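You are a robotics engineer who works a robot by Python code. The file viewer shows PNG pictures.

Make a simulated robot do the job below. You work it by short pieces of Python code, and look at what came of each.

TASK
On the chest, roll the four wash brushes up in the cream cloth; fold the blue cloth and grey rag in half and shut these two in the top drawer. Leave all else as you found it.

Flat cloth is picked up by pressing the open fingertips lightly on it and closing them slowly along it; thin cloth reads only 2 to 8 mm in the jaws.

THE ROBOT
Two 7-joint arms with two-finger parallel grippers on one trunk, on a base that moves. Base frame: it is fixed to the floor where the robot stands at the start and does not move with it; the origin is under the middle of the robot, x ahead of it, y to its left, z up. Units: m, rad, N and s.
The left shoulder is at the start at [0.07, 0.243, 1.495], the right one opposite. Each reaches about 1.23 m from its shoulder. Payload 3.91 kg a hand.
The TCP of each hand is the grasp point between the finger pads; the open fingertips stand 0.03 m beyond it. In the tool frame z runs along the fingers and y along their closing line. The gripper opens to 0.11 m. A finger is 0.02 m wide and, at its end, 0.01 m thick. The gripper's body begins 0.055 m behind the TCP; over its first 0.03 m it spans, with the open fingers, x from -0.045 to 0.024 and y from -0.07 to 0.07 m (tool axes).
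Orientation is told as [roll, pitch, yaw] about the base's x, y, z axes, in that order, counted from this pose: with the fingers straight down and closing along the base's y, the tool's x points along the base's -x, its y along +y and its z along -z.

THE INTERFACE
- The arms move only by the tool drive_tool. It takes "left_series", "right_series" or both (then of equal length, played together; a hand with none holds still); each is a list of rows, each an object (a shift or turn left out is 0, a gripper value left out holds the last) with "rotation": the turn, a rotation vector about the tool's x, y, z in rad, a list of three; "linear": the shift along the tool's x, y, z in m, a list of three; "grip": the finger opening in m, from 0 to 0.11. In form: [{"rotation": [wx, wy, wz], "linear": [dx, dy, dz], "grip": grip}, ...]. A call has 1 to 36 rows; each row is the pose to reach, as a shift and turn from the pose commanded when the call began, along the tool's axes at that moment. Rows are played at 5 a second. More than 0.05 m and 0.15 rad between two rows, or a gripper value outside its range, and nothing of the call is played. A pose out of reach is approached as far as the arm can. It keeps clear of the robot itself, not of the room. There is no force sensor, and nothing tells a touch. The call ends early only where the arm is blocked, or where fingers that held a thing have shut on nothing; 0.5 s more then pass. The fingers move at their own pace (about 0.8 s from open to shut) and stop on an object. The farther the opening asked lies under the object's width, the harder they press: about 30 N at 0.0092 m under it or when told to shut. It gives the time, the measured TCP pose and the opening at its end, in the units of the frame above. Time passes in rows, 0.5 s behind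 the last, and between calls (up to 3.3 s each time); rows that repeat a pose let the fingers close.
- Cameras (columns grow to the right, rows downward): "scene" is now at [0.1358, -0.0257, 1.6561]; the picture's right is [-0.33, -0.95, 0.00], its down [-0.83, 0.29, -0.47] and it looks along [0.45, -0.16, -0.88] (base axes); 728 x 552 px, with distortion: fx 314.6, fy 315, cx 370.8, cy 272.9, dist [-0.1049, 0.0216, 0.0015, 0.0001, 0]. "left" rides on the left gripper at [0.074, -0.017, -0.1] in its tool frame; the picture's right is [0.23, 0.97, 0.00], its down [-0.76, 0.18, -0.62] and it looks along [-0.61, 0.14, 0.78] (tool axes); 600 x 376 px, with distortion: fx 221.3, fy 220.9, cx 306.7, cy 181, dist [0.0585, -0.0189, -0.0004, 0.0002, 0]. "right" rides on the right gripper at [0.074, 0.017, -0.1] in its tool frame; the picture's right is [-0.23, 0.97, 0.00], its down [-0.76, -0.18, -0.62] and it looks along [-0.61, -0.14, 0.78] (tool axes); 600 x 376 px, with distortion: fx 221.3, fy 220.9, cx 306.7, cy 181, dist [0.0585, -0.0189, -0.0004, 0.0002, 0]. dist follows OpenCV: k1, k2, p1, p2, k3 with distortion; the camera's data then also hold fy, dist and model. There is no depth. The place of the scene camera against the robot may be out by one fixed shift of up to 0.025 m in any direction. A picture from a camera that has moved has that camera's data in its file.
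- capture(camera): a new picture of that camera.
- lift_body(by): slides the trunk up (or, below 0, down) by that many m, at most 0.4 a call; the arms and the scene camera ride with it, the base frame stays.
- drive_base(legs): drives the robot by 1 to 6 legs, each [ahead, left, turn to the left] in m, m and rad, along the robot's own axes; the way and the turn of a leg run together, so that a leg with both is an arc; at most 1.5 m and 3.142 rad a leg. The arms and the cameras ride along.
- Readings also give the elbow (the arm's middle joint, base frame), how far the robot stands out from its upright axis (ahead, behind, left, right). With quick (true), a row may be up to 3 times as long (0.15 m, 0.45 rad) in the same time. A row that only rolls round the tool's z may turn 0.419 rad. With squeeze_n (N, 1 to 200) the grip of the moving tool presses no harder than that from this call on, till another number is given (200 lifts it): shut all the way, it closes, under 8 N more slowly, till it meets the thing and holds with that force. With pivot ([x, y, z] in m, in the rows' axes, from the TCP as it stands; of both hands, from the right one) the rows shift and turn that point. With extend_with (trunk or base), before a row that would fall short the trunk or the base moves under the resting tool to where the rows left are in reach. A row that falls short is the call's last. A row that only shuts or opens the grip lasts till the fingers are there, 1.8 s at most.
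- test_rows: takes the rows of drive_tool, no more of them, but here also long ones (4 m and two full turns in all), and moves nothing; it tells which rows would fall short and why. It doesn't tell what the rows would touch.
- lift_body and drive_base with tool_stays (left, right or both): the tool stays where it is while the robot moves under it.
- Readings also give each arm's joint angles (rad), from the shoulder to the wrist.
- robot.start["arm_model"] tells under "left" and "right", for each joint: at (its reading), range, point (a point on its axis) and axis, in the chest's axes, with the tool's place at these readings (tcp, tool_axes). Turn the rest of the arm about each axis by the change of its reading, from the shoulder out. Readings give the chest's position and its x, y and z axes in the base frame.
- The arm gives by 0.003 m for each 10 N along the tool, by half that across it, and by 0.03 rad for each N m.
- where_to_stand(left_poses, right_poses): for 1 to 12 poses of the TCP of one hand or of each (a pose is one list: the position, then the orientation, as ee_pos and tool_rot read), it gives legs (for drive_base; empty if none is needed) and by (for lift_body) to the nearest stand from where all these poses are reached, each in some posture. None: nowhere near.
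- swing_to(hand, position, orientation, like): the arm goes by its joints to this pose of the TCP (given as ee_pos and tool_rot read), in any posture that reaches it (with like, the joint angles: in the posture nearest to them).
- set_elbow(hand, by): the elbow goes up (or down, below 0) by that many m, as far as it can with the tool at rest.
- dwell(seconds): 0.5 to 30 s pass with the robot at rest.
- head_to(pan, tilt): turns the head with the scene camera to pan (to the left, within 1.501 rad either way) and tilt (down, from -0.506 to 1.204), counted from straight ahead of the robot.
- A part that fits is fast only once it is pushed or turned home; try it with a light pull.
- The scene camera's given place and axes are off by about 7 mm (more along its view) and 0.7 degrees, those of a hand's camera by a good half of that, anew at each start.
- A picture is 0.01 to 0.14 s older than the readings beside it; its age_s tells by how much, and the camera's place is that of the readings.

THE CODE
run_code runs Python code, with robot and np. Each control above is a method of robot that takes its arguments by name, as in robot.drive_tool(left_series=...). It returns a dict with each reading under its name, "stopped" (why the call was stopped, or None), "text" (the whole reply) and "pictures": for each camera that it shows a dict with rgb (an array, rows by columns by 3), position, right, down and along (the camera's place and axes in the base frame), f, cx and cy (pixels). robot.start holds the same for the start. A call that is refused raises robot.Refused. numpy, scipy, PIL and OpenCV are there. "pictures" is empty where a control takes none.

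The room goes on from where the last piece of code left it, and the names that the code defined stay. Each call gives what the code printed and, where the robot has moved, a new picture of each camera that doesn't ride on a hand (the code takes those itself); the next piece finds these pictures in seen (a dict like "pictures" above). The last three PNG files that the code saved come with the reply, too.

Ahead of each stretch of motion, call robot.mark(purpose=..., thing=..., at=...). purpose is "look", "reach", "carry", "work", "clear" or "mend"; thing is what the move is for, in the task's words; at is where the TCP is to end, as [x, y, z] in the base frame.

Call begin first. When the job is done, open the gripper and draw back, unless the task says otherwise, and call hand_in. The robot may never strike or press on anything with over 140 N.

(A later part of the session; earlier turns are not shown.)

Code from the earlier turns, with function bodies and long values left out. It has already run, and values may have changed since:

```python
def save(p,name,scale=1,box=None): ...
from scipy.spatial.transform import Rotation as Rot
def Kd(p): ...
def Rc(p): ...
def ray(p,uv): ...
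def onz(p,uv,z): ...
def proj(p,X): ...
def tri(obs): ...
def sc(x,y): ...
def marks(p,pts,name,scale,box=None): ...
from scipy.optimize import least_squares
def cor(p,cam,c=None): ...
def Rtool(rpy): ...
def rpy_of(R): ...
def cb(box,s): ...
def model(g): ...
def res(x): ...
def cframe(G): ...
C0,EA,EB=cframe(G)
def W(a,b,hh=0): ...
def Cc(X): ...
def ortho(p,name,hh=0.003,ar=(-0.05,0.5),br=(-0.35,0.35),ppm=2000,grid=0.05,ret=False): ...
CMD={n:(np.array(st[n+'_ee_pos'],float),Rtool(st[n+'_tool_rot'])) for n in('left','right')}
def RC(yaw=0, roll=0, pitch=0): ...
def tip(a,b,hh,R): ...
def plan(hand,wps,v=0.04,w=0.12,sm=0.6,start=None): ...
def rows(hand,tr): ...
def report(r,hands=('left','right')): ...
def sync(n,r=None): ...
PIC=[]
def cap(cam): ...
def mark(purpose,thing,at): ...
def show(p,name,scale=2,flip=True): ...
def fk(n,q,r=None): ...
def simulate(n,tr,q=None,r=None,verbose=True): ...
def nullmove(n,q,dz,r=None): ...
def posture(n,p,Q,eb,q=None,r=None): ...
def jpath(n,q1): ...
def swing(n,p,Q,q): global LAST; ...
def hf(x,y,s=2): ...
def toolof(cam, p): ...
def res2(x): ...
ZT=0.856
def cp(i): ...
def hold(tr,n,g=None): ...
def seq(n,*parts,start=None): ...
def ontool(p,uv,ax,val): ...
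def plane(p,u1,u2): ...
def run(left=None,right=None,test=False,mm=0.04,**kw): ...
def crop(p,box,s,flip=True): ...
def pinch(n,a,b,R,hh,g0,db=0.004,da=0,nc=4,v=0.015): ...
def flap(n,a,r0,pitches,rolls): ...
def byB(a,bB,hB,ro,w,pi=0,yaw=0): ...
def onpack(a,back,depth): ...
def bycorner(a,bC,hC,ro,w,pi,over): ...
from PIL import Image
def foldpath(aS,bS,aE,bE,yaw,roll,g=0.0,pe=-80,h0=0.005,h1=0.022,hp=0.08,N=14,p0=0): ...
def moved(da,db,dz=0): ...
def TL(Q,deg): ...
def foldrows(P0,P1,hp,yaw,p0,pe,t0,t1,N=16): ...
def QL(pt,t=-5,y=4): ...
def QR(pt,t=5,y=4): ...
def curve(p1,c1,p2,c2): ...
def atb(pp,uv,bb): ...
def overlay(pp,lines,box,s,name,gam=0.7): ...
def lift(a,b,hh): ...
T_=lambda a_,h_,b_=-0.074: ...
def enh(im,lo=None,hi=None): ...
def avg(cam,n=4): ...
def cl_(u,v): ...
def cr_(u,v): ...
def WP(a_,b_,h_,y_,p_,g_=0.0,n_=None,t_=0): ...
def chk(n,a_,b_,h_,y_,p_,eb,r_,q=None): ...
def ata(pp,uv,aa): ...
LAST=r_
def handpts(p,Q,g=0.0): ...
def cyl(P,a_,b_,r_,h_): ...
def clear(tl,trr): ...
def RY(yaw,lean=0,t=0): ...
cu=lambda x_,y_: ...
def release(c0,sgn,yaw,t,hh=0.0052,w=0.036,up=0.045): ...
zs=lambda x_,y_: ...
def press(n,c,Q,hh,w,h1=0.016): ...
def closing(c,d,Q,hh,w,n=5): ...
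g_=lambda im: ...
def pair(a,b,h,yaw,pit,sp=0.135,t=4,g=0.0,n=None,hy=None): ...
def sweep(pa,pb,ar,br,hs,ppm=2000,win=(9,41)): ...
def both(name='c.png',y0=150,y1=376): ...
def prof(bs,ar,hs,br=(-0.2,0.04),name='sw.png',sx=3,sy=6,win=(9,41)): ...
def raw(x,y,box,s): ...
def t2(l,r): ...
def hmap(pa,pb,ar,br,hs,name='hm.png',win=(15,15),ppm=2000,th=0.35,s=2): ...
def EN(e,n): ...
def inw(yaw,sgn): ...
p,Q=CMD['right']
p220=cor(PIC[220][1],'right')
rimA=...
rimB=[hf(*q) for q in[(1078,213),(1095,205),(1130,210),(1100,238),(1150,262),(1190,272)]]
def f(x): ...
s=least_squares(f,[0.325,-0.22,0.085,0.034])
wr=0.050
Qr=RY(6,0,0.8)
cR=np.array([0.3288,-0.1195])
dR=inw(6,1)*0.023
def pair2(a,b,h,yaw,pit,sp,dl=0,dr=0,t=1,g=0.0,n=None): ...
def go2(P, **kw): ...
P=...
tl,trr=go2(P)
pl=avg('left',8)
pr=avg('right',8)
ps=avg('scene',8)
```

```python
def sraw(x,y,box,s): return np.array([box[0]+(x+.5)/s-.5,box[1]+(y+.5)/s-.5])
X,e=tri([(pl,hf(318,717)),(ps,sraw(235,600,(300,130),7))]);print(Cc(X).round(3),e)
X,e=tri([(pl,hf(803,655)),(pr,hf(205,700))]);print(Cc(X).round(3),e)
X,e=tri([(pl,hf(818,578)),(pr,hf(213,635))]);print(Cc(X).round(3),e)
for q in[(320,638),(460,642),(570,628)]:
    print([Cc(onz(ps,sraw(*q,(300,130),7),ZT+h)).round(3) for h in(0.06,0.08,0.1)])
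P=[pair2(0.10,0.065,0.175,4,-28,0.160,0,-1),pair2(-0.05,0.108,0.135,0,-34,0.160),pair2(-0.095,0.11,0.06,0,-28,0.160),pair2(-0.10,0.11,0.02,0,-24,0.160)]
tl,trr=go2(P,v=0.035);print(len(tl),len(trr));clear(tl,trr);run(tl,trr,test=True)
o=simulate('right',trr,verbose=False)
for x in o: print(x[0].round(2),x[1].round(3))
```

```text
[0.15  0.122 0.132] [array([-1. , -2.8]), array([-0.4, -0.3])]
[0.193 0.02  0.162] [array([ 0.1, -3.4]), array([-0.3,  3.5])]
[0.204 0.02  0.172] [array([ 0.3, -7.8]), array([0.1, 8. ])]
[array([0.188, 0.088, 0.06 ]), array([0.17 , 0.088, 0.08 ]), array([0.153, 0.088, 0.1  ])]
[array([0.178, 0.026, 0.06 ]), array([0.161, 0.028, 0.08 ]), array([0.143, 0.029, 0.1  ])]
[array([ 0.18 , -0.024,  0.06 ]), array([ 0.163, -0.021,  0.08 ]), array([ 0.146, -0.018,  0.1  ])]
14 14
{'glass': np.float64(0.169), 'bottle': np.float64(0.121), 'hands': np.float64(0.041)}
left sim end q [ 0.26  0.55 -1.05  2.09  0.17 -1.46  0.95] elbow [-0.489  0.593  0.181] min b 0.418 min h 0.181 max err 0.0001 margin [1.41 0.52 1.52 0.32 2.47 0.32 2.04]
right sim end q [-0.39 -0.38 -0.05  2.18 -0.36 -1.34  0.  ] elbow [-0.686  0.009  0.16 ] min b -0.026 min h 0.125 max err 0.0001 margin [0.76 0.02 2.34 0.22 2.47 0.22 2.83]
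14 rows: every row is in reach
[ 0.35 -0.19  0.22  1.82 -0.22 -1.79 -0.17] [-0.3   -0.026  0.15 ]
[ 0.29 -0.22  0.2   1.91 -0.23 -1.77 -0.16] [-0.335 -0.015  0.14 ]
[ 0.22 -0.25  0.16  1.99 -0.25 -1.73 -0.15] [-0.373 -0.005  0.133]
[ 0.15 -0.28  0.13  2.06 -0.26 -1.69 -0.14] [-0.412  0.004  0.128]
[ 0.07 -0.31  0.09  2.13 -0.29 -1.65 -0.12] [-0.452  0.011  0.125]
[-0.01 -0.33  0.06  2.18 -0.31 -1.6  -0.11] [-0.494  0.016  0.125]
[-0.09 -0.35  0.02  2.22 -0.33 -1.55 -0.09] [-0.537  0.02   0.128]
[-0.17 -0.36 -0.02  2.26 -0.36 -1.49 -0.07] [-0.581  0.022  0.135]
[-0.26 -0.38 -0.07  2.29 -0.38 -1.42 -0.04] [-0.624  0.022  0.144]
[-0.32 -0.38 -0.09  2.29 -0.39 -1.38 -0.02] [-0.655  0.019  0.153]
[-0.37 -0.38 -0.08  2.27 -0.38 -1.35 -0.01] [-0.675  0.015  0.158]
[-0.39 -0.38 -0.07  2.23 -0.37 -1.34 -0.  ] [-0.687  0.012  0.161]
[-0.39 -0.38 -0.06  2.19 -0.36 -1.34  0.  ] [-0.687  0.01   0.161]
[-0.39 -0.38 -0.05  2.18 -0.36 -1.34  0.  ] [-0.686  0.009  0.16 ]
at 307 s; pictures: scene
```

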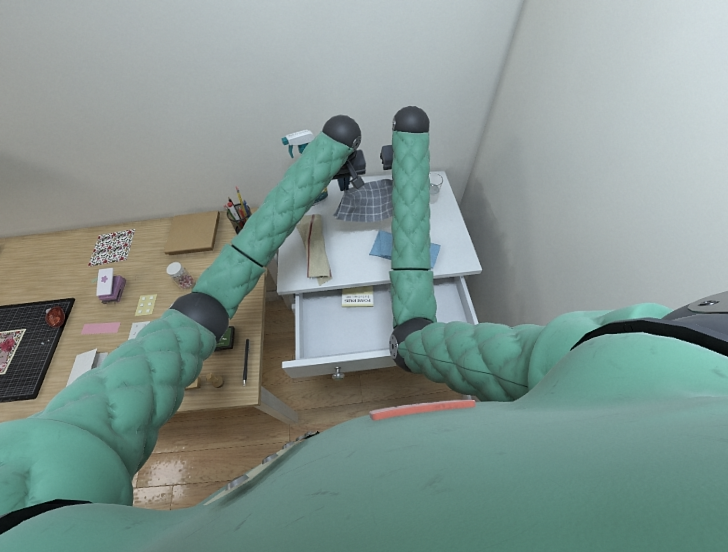

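```python
P=[pair2(0.10,0.06,0.155,4,-21,0.160,0,-1),pair2(-0.03,0.103,0.10,1,-20,0.160),pair2(-0.068,0.108,0.03,0,-14,0.160),pair2(-0.074,0.108,-0.025,0,-9,0.160,n=3)]
tl,trr=go2(P,v=0.033);print(len(tl),len(trr));clear(tl,trr);run(tl,trr,test=True)
run(tl,trr,mm=0.0)
pl=avg('left',8);pr=avg('right',8);ps=avg('scene',8)
show(pl,'l.png');show(pr,'r.png');Image.fromarray(np.asarray(enh(crop(ps,(270,240,490,400),6,False)))).save('s.png')
```

```text
16 16
{'glass': np.float64(0.165), 'bottle': np.float64(0.117), 'hands': np.float64(0.041)}
left sim end q [ 0.31  0.45 -0.98  1.91  0.4  -1.57  0.84] elbow [-0.453  0.555  0.169] min b 0.413 min h 0.169 max err 0.0002 margin [1.46 0.51 1.58 0.45 2.46 0.3  2.12]
right sim end q [-0.22 -0.38  0.05  2.02 -0.34 -1.59 -0.02] elbow [-0.606  0.022  0.14 ] min b -0.028 min h 0.126 max err 0.0002 margin [0.92 0.02 2.34 0.33 2.5  0.2  2.83]
16 rows: every row is in reach
time_s: 309.4
left_ee_pos: [0.6526, -0.043, 1.0502]
left_tool_rot: [-0.016, -0.276, -0.04]
left_gripper_width: 0.0031
left_joint angles: [0.737, 0.068, -0.887, 1.484, 0.41, -1.7, 0.848]
left_elbow: [0.287, 0.341, 1.11]
right_ee_pos: [0.6451, -0.2012, 1.0499]
right_tool_rot: [0.021, -0.279, -0.093]
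right_gripper_width: 0.0047
right_joint angles: [0.449, 0.468, -0.372, 1.752, 0.492, -1.719, 0.504]
right_elbow: [0.149, -0.384, 1.07]
left joints allow a turn about the tool's z of: [4.363, -1.571]
right joints allow a turn about the tool's z of: [2.618, -4.014]
trunk travel left (down, up): [-0.94, 0.0]
robot x, y, heading: [-0.1643, 0.0866, -0.002]
stands out: [0.84, 0.27, 0.34, 0.57]
chest position: [-0.1502, 0.0882, 1.4941]
chest axes: [[1.0, -0.0006, -0.0094], [0.0006, 1.0, 0.0017], [0.0094, -0.0017, 1.0]]
head pan, tilt: [-0.3, 1.0]
stopped in row 1 (right hand): the arm was blocked; the commanded pose is now the measured one
STOPPED stopped in row 1 (right hand): the arm was blocked; the commanded pose is now the measured one
left t 309.4 tip [0.2233 0.0834 0.1653] err mm [ 269.9 -157.1  189.6] rot [-0.012 -0.118  0.142] w 0.0031 q [0.737, 0.068, -0.887, 1.484, 0.41, -1.7, 0.848] elb [-0.21  0.39  0.25]
right t 309.4 tip [ 0.2445 -0.0729  0.1651] err mm [ 291.5 -156.9  189.3] rot [-0.013 -0.121  0.089] w 0.0047 q [0.449, 0.468, -0.372, 1.752, 0.492, -1.719, 0.504] elb [-0.22 -0.34  0.21]
Traceback (most recent call last):
  File "code175", line 3, in <module>
    run(tl,trr,mm=0.0)
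    ~~~^^^^^^^^^^^^^^^
  File "code26", line 9, in run
    return _run(left,right,test,**kw)
  File "code7", line 71, in run
    raise RuntimeError('stopped')
RuntimeError: stopped
at 310 s; pictures: scene
```

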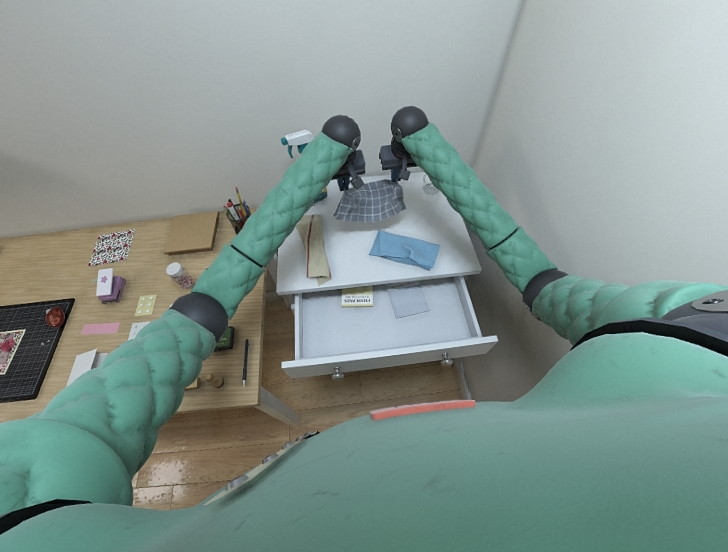

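```python
print(Cc(LAST['right_elbow']).round(4))
P=[pair2(0.10,0.06,0.155,4,-21,0.160,0,-1),pair2(-0.03,0.103,0.10,1,-20,0.160),pair2(-0.068,0.108,0.03,0,-14,0.160),pair2(-0.074,0.108,-0.025,0,-9,0.160,n=3),pair2(-0.07,0.108,-0.093,0,-3,0.160,n=3)]
tl,trr=go2(P,v=0.033)
for eb in(-0.30,-0.27,-0.24,-0.21,-0.18):
    q1,err=posture('right',*CMD['right'],eb);t,Rt,pts,_=fk('right',q1,LAST);print(eb,Cc(pts[3]).round(4),q1.round(2));simulate('right',trr,q=q1)
```

```text
[-0.2186 -0.3436  0.214 ]
-0.3 [-0.2252 -0.3     0.1881] [ 0.42  0.37 -0.27  1.73  0.39 -1.76  0.4 ]
right sim end q [-0.07  0.27 -0.45  1.86  0.19 -1.62  0.68] elbow [-0.475 -0.285  0.111] min b -0.305 min h 0.111 max err 0.0 margin [1.07 0.67 2.1  0.33 2.5  0.23 2.28]
-0.27 [-0.2337 -0.27    0.1751] [ 0.41  0.3  -0.2   1.73  0.32 -1.78  0.33]
right sim end q [-0.1   0.2  -0.38  1.86  0.13 -1.64  0.6 ] elbow [-0.497 -0.254  0.104] min b -0.271 min h 0.104 max err 0.0 margin [1.03 0.6  2.17 0.33 2.56 0.21 2.37]
-0.24 [-0.241  -0.2401  0.165 ] [ 0.39  0.24 -0.14  1.73  0.25 -1.8   0.27]
right sim end q [-0.12  0.12 -0.31  1.86  0.07 -1.64  0.52] elbow [-0.517 -0.221  0.1  ] min b -0.239 min h 0.1 max err 0.0 margin [1.   0.53 2.22 0.33 2.63 0.2  2.46]
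-0.21 [-0.2473 -0.2101  0.1577] [ 0.39  0.18 -0.08  1.73  0.19 -1.82  0.2 ]
right sim end q [-0.14  0.05 -0.25  1.86  0.01 -1.65  0.44] elbow [-0.534 -0.188  0.098] min b -0.208 min h 0.097 max err 0.0 margin [0.98 0.46 2.28 0.33 2.7  0.18 2.55]
-0.18 [-0.2526 -0.1801  0.1529] [ 0.38  0.12 -0.02  1.73  0.12 -1.83  0.13]
right sim end q [-0.16 -0.02 -0.19  1.86 -0.05 -1.65  0.36] elbow [-0.548 -0.154  0.099] min b -0.177 min h 0.096 max err 0.0 margin [0.96 0.39 2.33 0.33 2.73 0.18 2.63]
at 310 s; pictures: none, as the robot has not moved
```

```python
mark('mend','right elbow off the wall',CMD['right'][0])
r=robot.set_elbow(hand='right',by=-0.044);LAST=r;print(r['stopped']);report(r,['right','left'])
P=[pair2(0.10,0.06,0.155,4,-21,0.160,0,-1),pair2(-0.03,0.103,0.10,1,-20,0.160),pair2(-0.068,0.108,0.03,0,-14,0.160),pair2(-0.074,0.108,-0.025,0,-9,0.160,n=3)]
tl,trr=go2(P,v=0.033);run(tl,trr,test=True)
```

```text
None
right t 311.8 tip [ 0.2451 -0.0729  0.1649] err mm [ 0.6 -0.1 -0.2] rot [0. 0. 0.] w 0.0047 q [0.391, 0.262, -0.157, 1.752, 0.274, -1.806, 0.288] elb [-0.25 -0.25  0.17]
left t 311.8 tip [0.2233 0.0834 0.1653] err mm [0. 0. 0.] rot [0. 0. 0.] w 0.0031 q [0.737, 0.068, -0.887, 1.485, 0.41, -1.7, 0.848] elb [-0.21  0.39  0.25]
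left sim end q [ 0.31  0.46 -0.98  1.91  0.4  -1.56  0.84] elbow [-0.453  0.554  0.17 ] min b 0.413 min h 0.17 max err 0.0002 margin [1.46 0.51 1.58 0.45 2.46 0.3  2.12]
right sim end q [-0.14  0.16 -0.35  2.02  0.03 -1.68  0.56] elbow [-0.523 -0.241  0.103] min b -0.249 min h 0.102 max err 0.0002 margin [1.01 0.56 2.21 0.33 2.61 0.2  2.43]
16 rows: every row is in reach
at 312 s; pictures: scene
```

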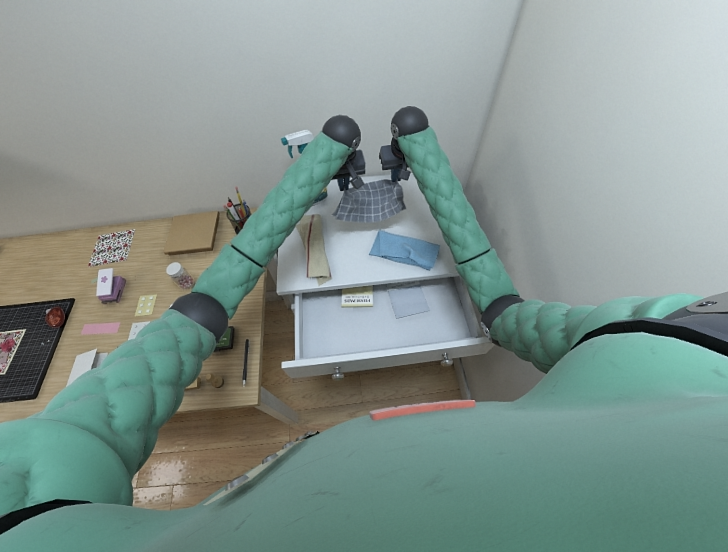

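```python
mark('carry','grey rag',tip(-0.07,0.028,-0.093,RY(0)));run(tl,trr)
pl=avg('left',8);pr=avg('right',8);ps=avg('scene',8)
show(pl,'l.png');show(pr,'r.png');Image.fromarray(np.asarray(enh(crop(ps,(270,240,490,400),6,False)))).save('s.png')
```

```text
left t 316.3 tip [-0.0733  0.1888 -0.0252] err mm [ 0.7  0.7 -0.2] rot [ 0.001 -0.002  0.004] w 0.0031 q [0.302, 0.449, -0.976, 1.913, 0.391, -1.573, 0.838] elb [-0.46  0.55  0.17]
right t 316.3 tip [-0.0724  0.0288 -0.0255] err mm [ 1.7  0.7 -0.5] rot [-0.005  0.001  0.001] w 0.0047 q [-0.143, 0.159, -0.344, 2.019, 0.026, -1.686, 0.555] elb [-0.53 -0.24  0.1 ]
left pic 235
right pic 236
scene pic 237
at 317 s; pictures: scene, l.png, r.png, s.png
```

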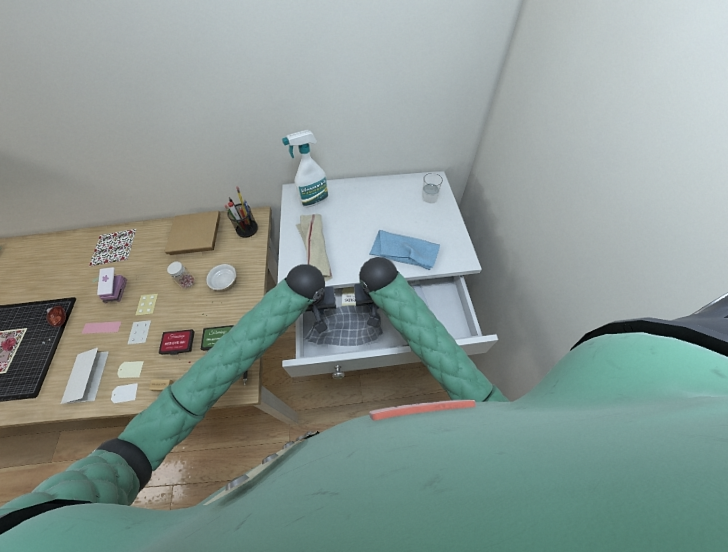

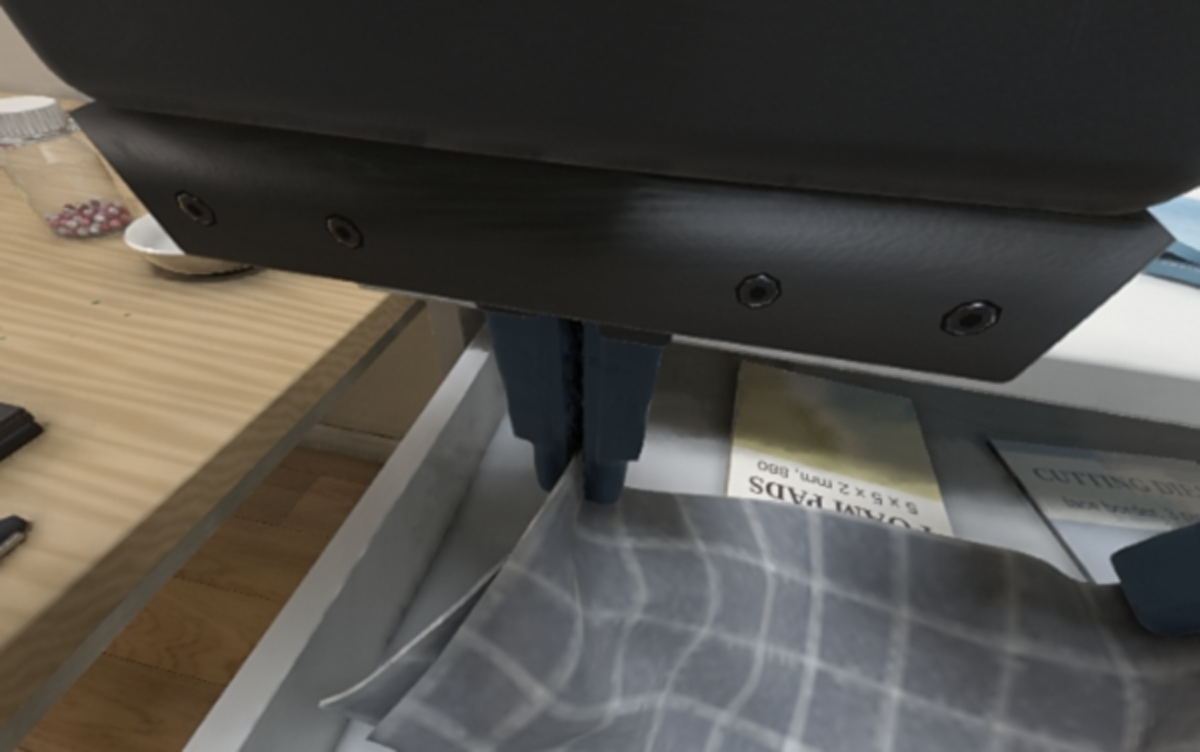

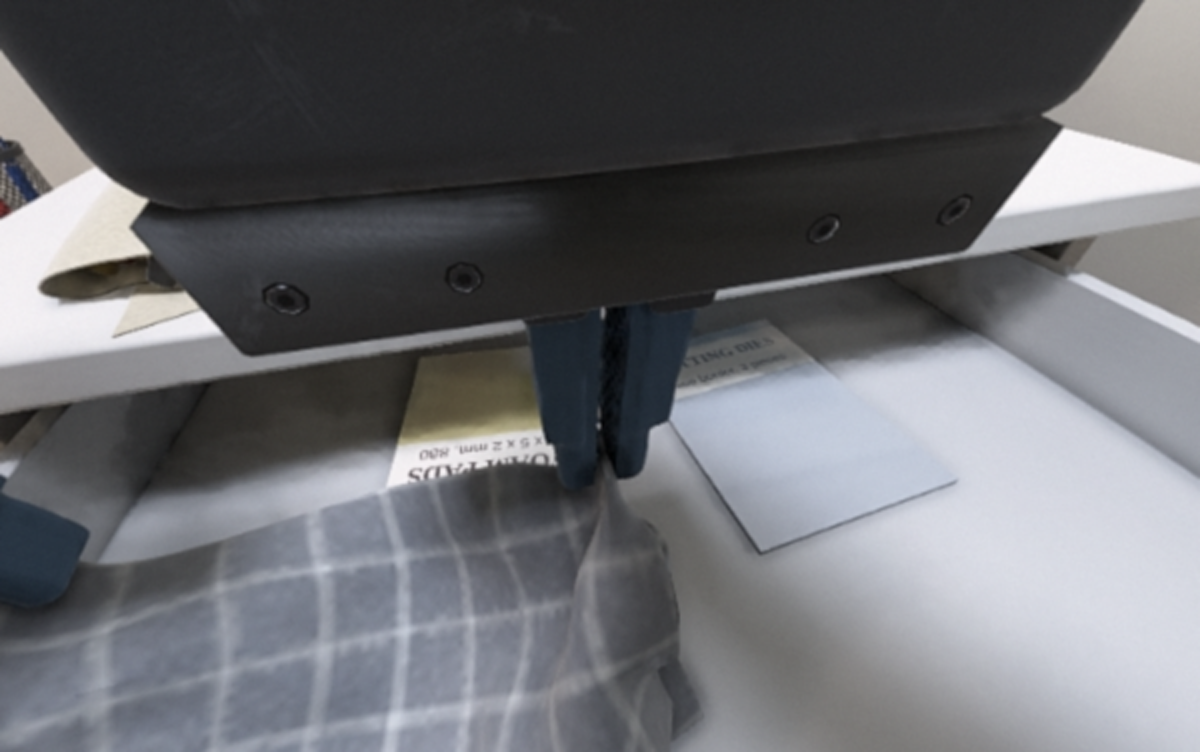

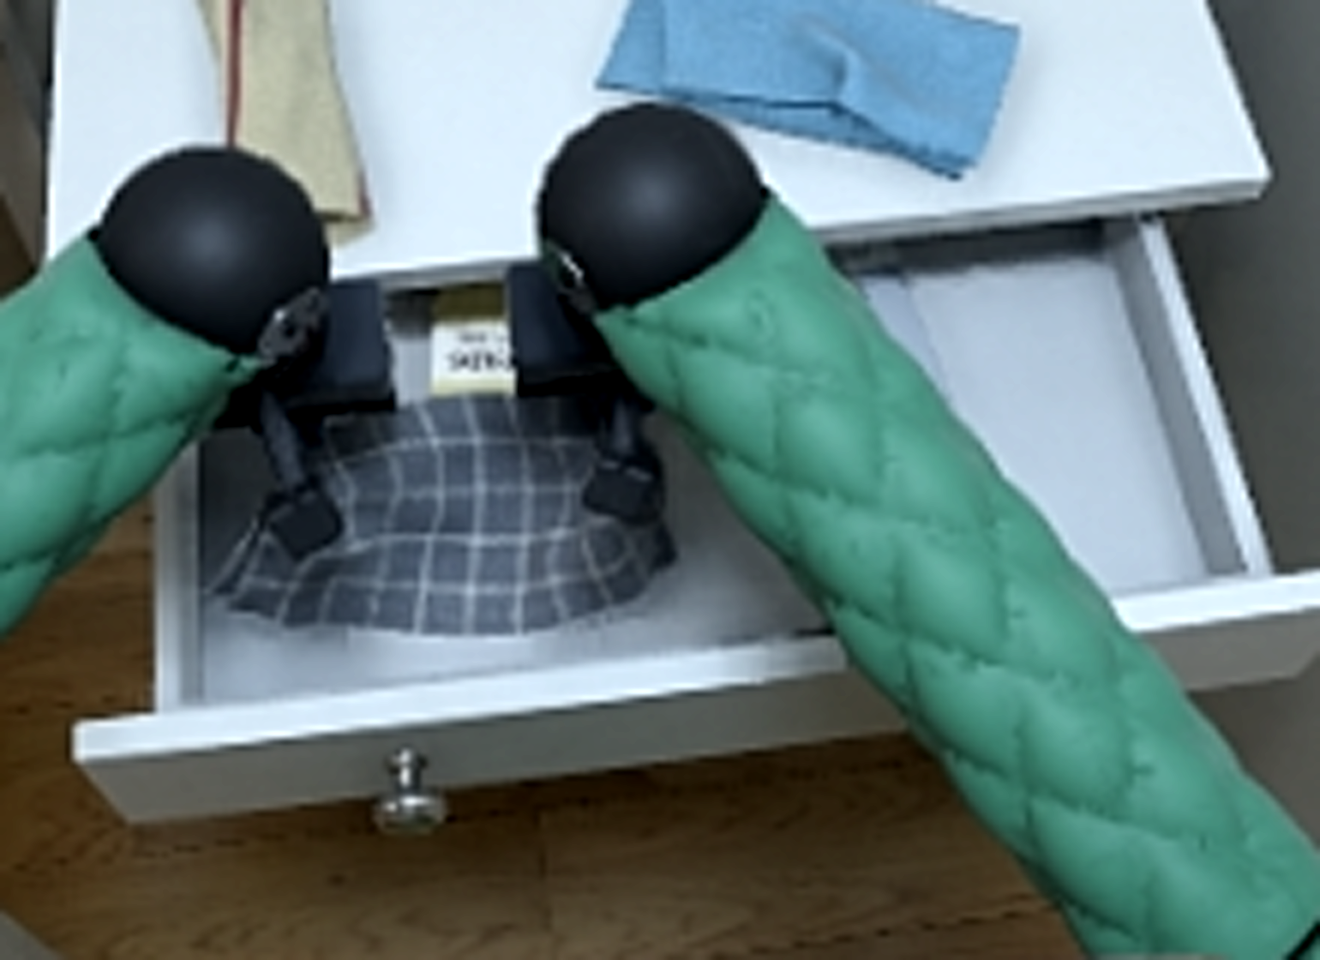

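```python
bx=(270,240)
for nm,obs in[('foam far-left',[(pl,hf(742,360)),(pr,hf(418,358))]),('rag L corner',[(pl,hf(320,705)),(ps,sraw(208,595,bx,6))]),('rag R corner',[(pr,hf(700,714)),(ps,sraw(675,562,bx,6))])]:
    X,e=tri(obs);print(nm,Cc(X).round(4),e)
p226=cor(PIC[226][1],'right');p220=cor(PIC[220][1],'right')
X,e=tri([(pr,hf(762,552)),(p220,hf(217,580))]);print('dies near-left',Cc(X).round(4),e)
X,e=tri([(pr,hf(957,481)),(p220,hf(290,790))]);
for q in[(762,552),(957,481)]: print(Cc(onz(pr,hf(*q),ZT-0.099)).round(3))
ortho(pr,'or.png',hh=-0.099,ar=(-0.22,0.1),br=(-0.28,0.28),ppm=2200,grid=0.02)
ortho(pl,'ol.png',hh=-0.099,ar=(-0.22,0.1),br=(-0.28,0.28),ppm=2200,grid=0.02)
ortho(ps,'os.png',hh=-0.099,ar=(-0.22,0.1),br=(-0.28,0.28),ppm=2200,grid=0.02)
```

```text
foam far-left [ 0.0942  0.1157 -0.0953] [array([ 0.1, -0.3]), array([0.1, 0.3])]
rag L corner [-0.1405  0.2407 -0.056 ] [array([-0.4, -1.7]), array([-0.2, -0.2])]
rag R corner [-0.1332  0.0102 -0.0994] [array([ 1.4, -1.8]), array([ 0.4, -0.3])]
dies near-left [-0.0841 -0.0395 -0.0984] [array([1.4, 1.1]), array([ 1.1, -1.3])]
[-0.085 -0.04  -0.099]
[-0.072 -0.147 -0.099]
at 317 s; pictures: or.png, ol.png, os.png
```

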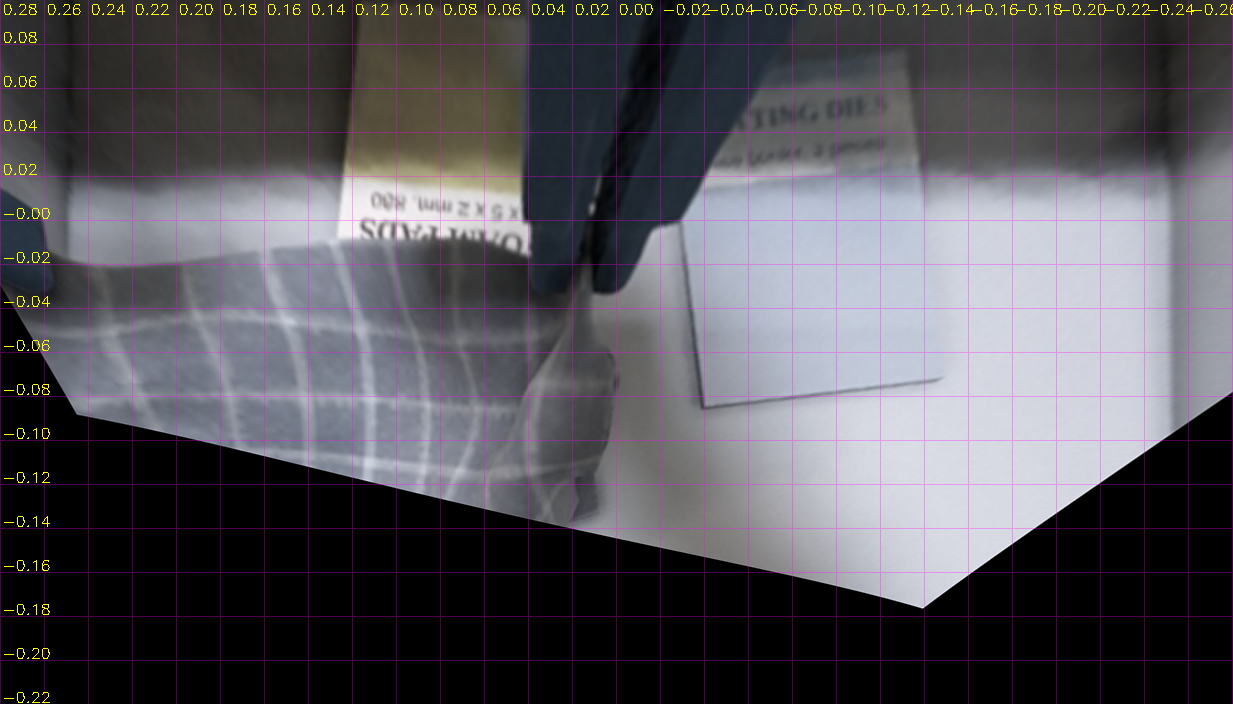

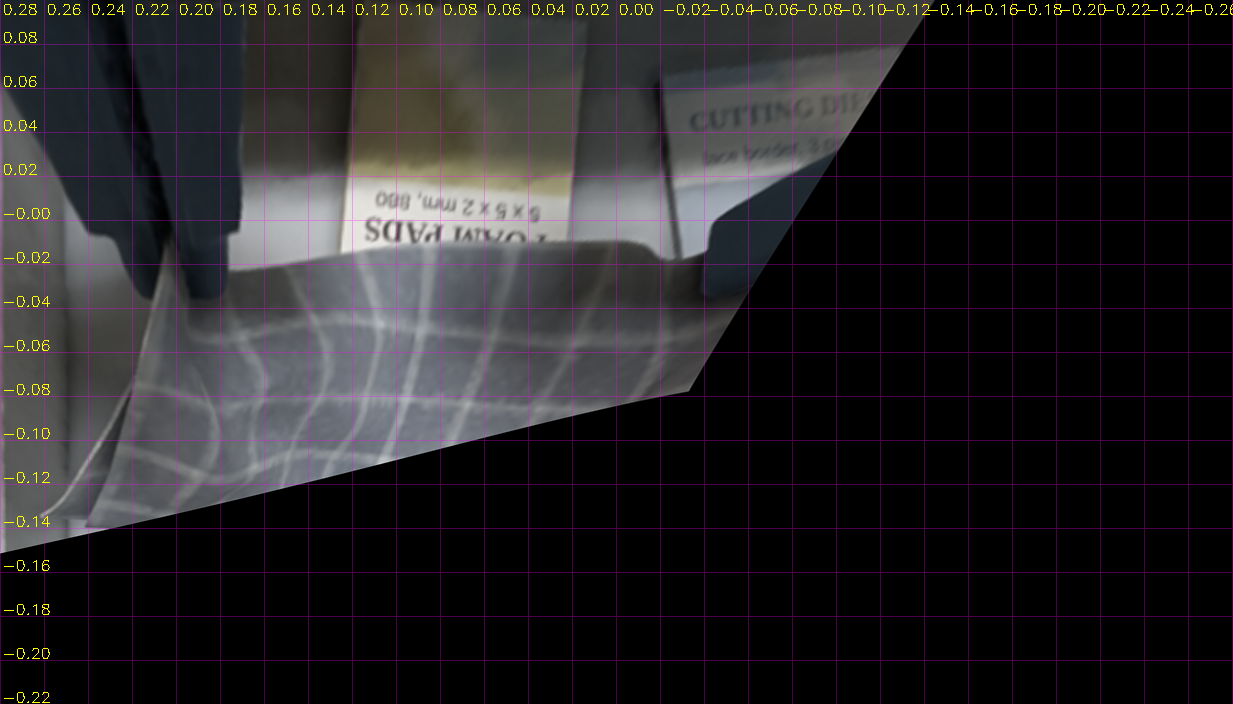

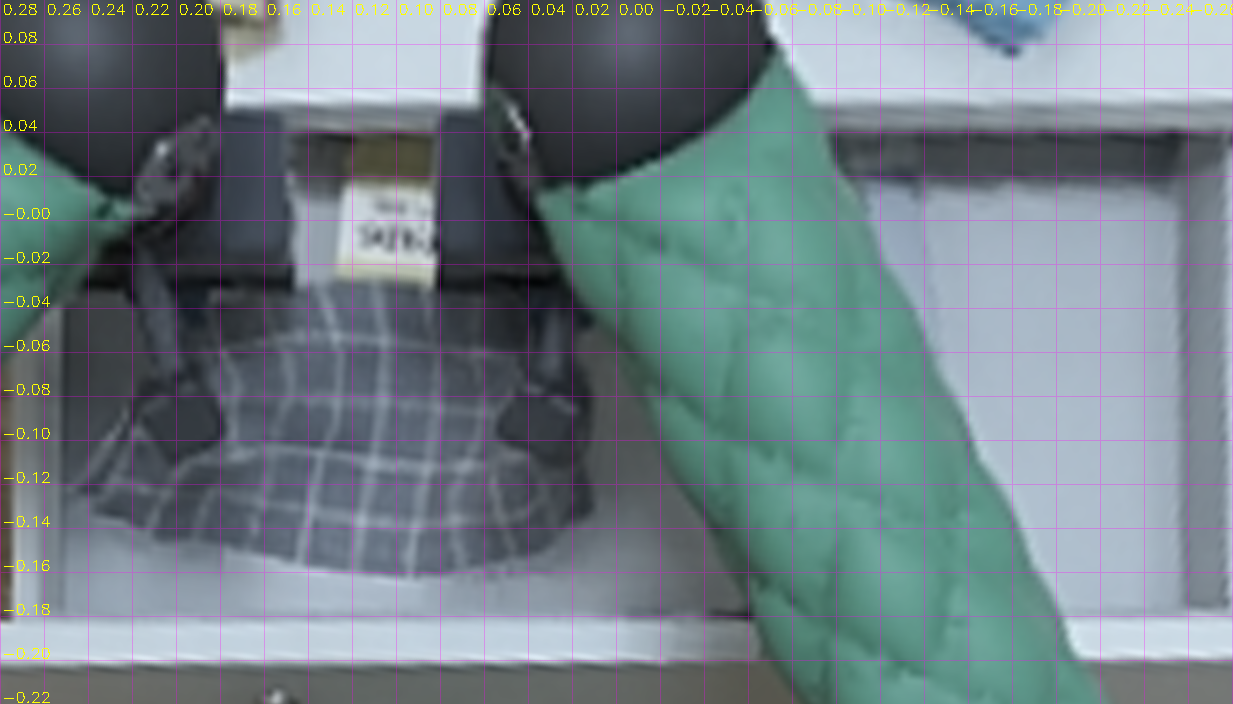

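```python
P=[pair2(-0.088,0.103,-0.028,0,3,0.160,n=3),pair2(-0.084,0.102,-0.044,0,3,0.160,n=1.5),pair2(-0.070,0.102,-0.066,0,1,0.160,n=2),pair2(-0.063,0.102,-0.090,0,-3,0.160,n=2.5)]
tl,trr=go2(P,v=0.025);run(tl,trr,test=True)
def edge(tr):
    m=9
    for x in tr:
        Pp=handpts(*x);m=min(m,np.hypot(np.maximum(-0.005-Pp[:,0],0),np.maximum(Pp[:,2]-0.004,0)).min())
    return round(m,4)
print(edge(tl),edge(trr))
run(tl,trr)
pl=avg('left',8);pr=avg('right',8);ps=avg('scene',8)
show(pl,'l.png');show(pr,'r.png');Image.fromarray(np.asarray(enh(crop(ps,(270,260,440,380),8,False)))).save('s.png')
```

```text
left sim end q [ 0.32  0.39 -0.98  1.72  0.45 -1.53  0.78] elbow [-0.443  0.524  0.159] min b 0.524 min h 0.159 max err 0.0002 margin [1.47 0.79 1.58 0.63 2.31 0.31 2.18]
right sim end q [-0.11  0.14 -0.31  1.85  0.09 -1.65  0.52] elbow [-0.51  -0.228  0.101] min b -0.232 min h 0.1 max err 0.0001 margin [1.03 0.53 2.24 0.52 2.72 0.16 2.46]
11 rows: every row is in reach
0.0175 0.0175
left t 319.2 tip [-0.0622  0.1822 -0.0906] err mm [ 0.9  0.2 -0.6] rot [-0.005  0.002 -0.001] w 0.0031 q [0.314, 0.394, -0.984, 1.737, 0.454, -1.529, 0.784] elb [-0.44  0.53  0.16]
right t 319.2 tip [-0.0617  0.0228 -0.0912] err mm [ 1.4  0.6 -1.2] rot [-0.     0.    -0.005] w 0.0047 q [-0.113, 0.141, -0.311, 1.859, 0.087, -1.648, 0.524] elb [-0.51 -0.23  0.1 ]
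left pic 238
right pic 239
scene pic 240
at 319 s; pictures: scene, l.png, r.png, s.png
```

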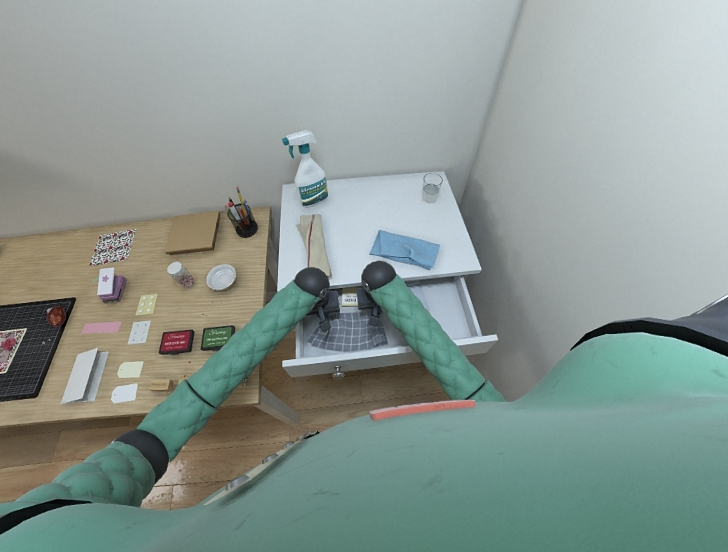

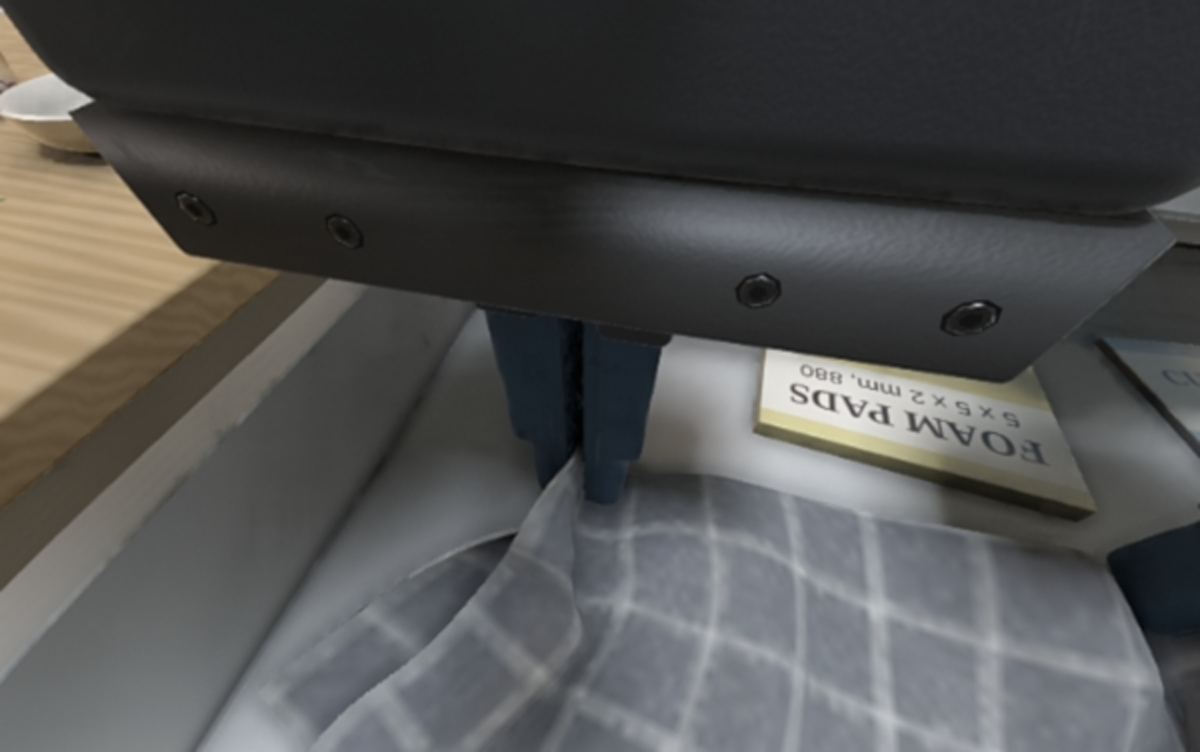

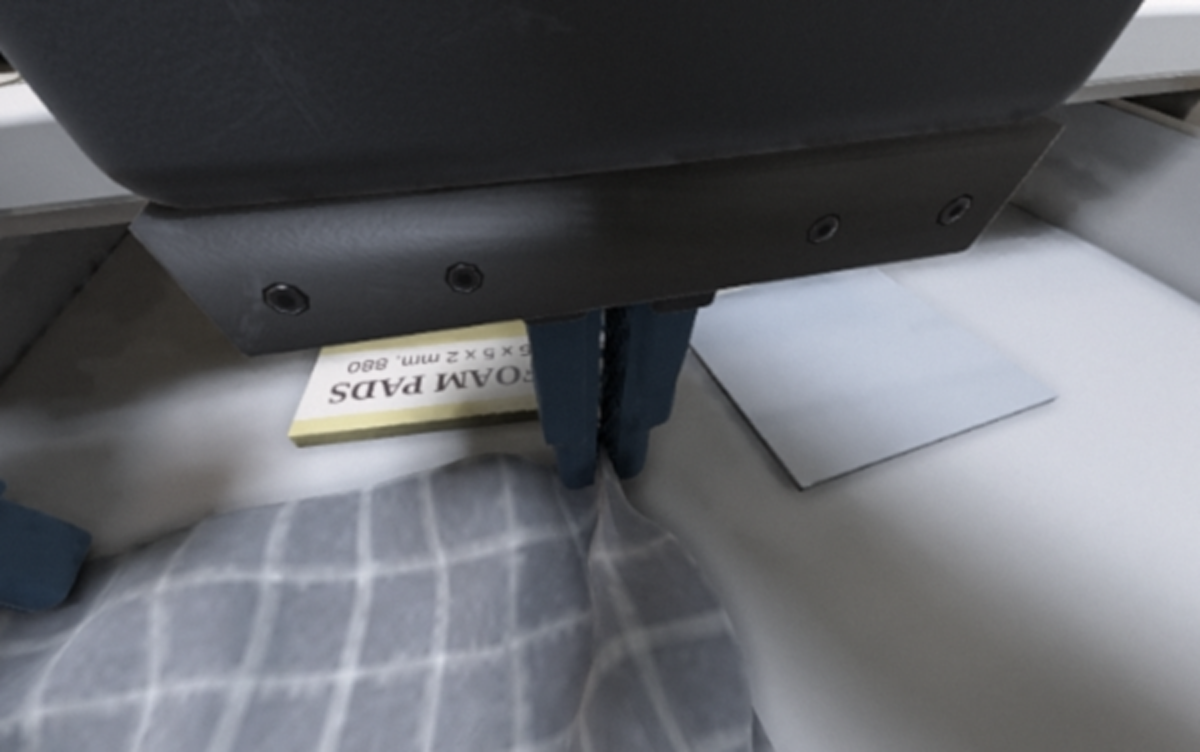

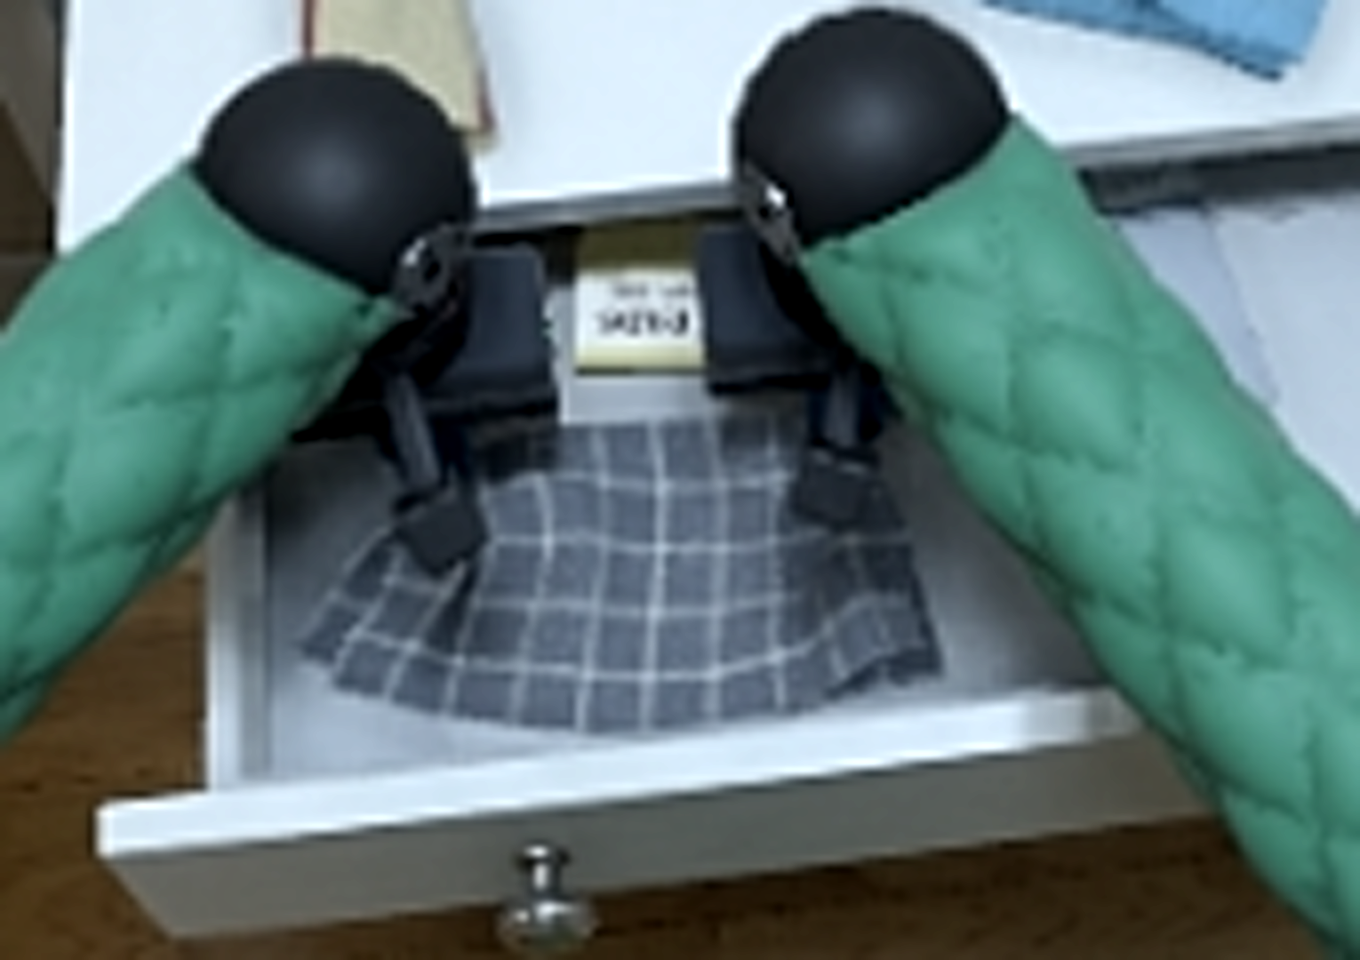

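```python
X,e=tri([(pl,hf(754,433)),(pr,hf(298,447))]);print('floor',Cc(X).round(4),e)
def rel(n,sg,w,hh,up,w0=0.004,k=4):
    p,Q=CMD[n];c=Cc(p+Q[:,2]*0.03);y=np.array([Q[:,1]@EA,Q[:,1]@EB]);y/=np.linalg.norm(y)
    tr=[(tip(c[0],c[1],hh,Q),Q,0.0)]
    for i in range(k):
        g=w0+(w-w0)*(i+1)/k;tr.append((tip(*(c[:2]+sg*y*(g-w0)/2),hh,Q),Q,g))
    c1=c[:2]+sg*y*(w-w0)/2
    tr+=[(tip(*c1,hh+0.001,Q),Q,w),(tip(*c1,hh+0.015,Q),Q,w),(tip(*c1,hh+up,Q),Q,w)]
    return tr,c1
tl,c1=rel('left',1,0.042,-0.0935,0.04);trr,c2=rel('right',-1,0.046,-0.0935,0.04)
Q=RY(0,-12,0)
tl+=seq('left',('m',[(tip(c1[0]-0.005,c1[1]-0.01,0.01,Q),Q,0.040)],dict(v=0.03)),start=tl[-1])
trr+=seq('right',('m',[(tip(c2[0]-0.005,c2[1]-0.01,0.01,Q),Q,0.040)],dict(v=0.03)),start=trr[-1])
print(edge(tl),edge(trr),max(handpts(*x)[handpts(*x)[:,2]<-0.035][:,1].max() for x in tl[:8]))
mark('clear','grey rag',trr[-1][0]);run(tl,trr)
pl=avg('left',8);pr=avg('right',8);ps=avg('scene',8)
show(pl,'l.png');show(pr,'r.png');Image.fromarray(np.asarray(enh(crop(ps,(270,260,440,380),8,False)))).save('s.png')
```

```text
floor [-0.0251  0.1265 -0.102 ] [array([-0.1,  0.5]), array([-0.1, -0.5])]
0.0174 0.0174 0.23869245305022385
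left t 322.1 tip [-0.0669  0.1916  0.0098] err mm [ 1.2  0.5 -0.1] rot [-0.005  0.002 -0.002] w 0.0392 q [0.319, 0.461, -0.972, 1.972, 0.37, -1.604, 0.852] elb [-0.45  0.56  0.17]
right t 322.1 tip [-0.0662 -0.0083  0.0093] err mm [ 1.9  0.5 -0.7] rot [-0.004  0.    -0.001] w 0.0396 q [-0.161, 0.197, -0.302, 2.103, 0.03, -1.703, 0.534] elb [-0.53 -0.26  0.11]
left pic 241
right pic 242
scene pic 243
at 322 s; pictures: scene, l.png, r.png, s.png
```

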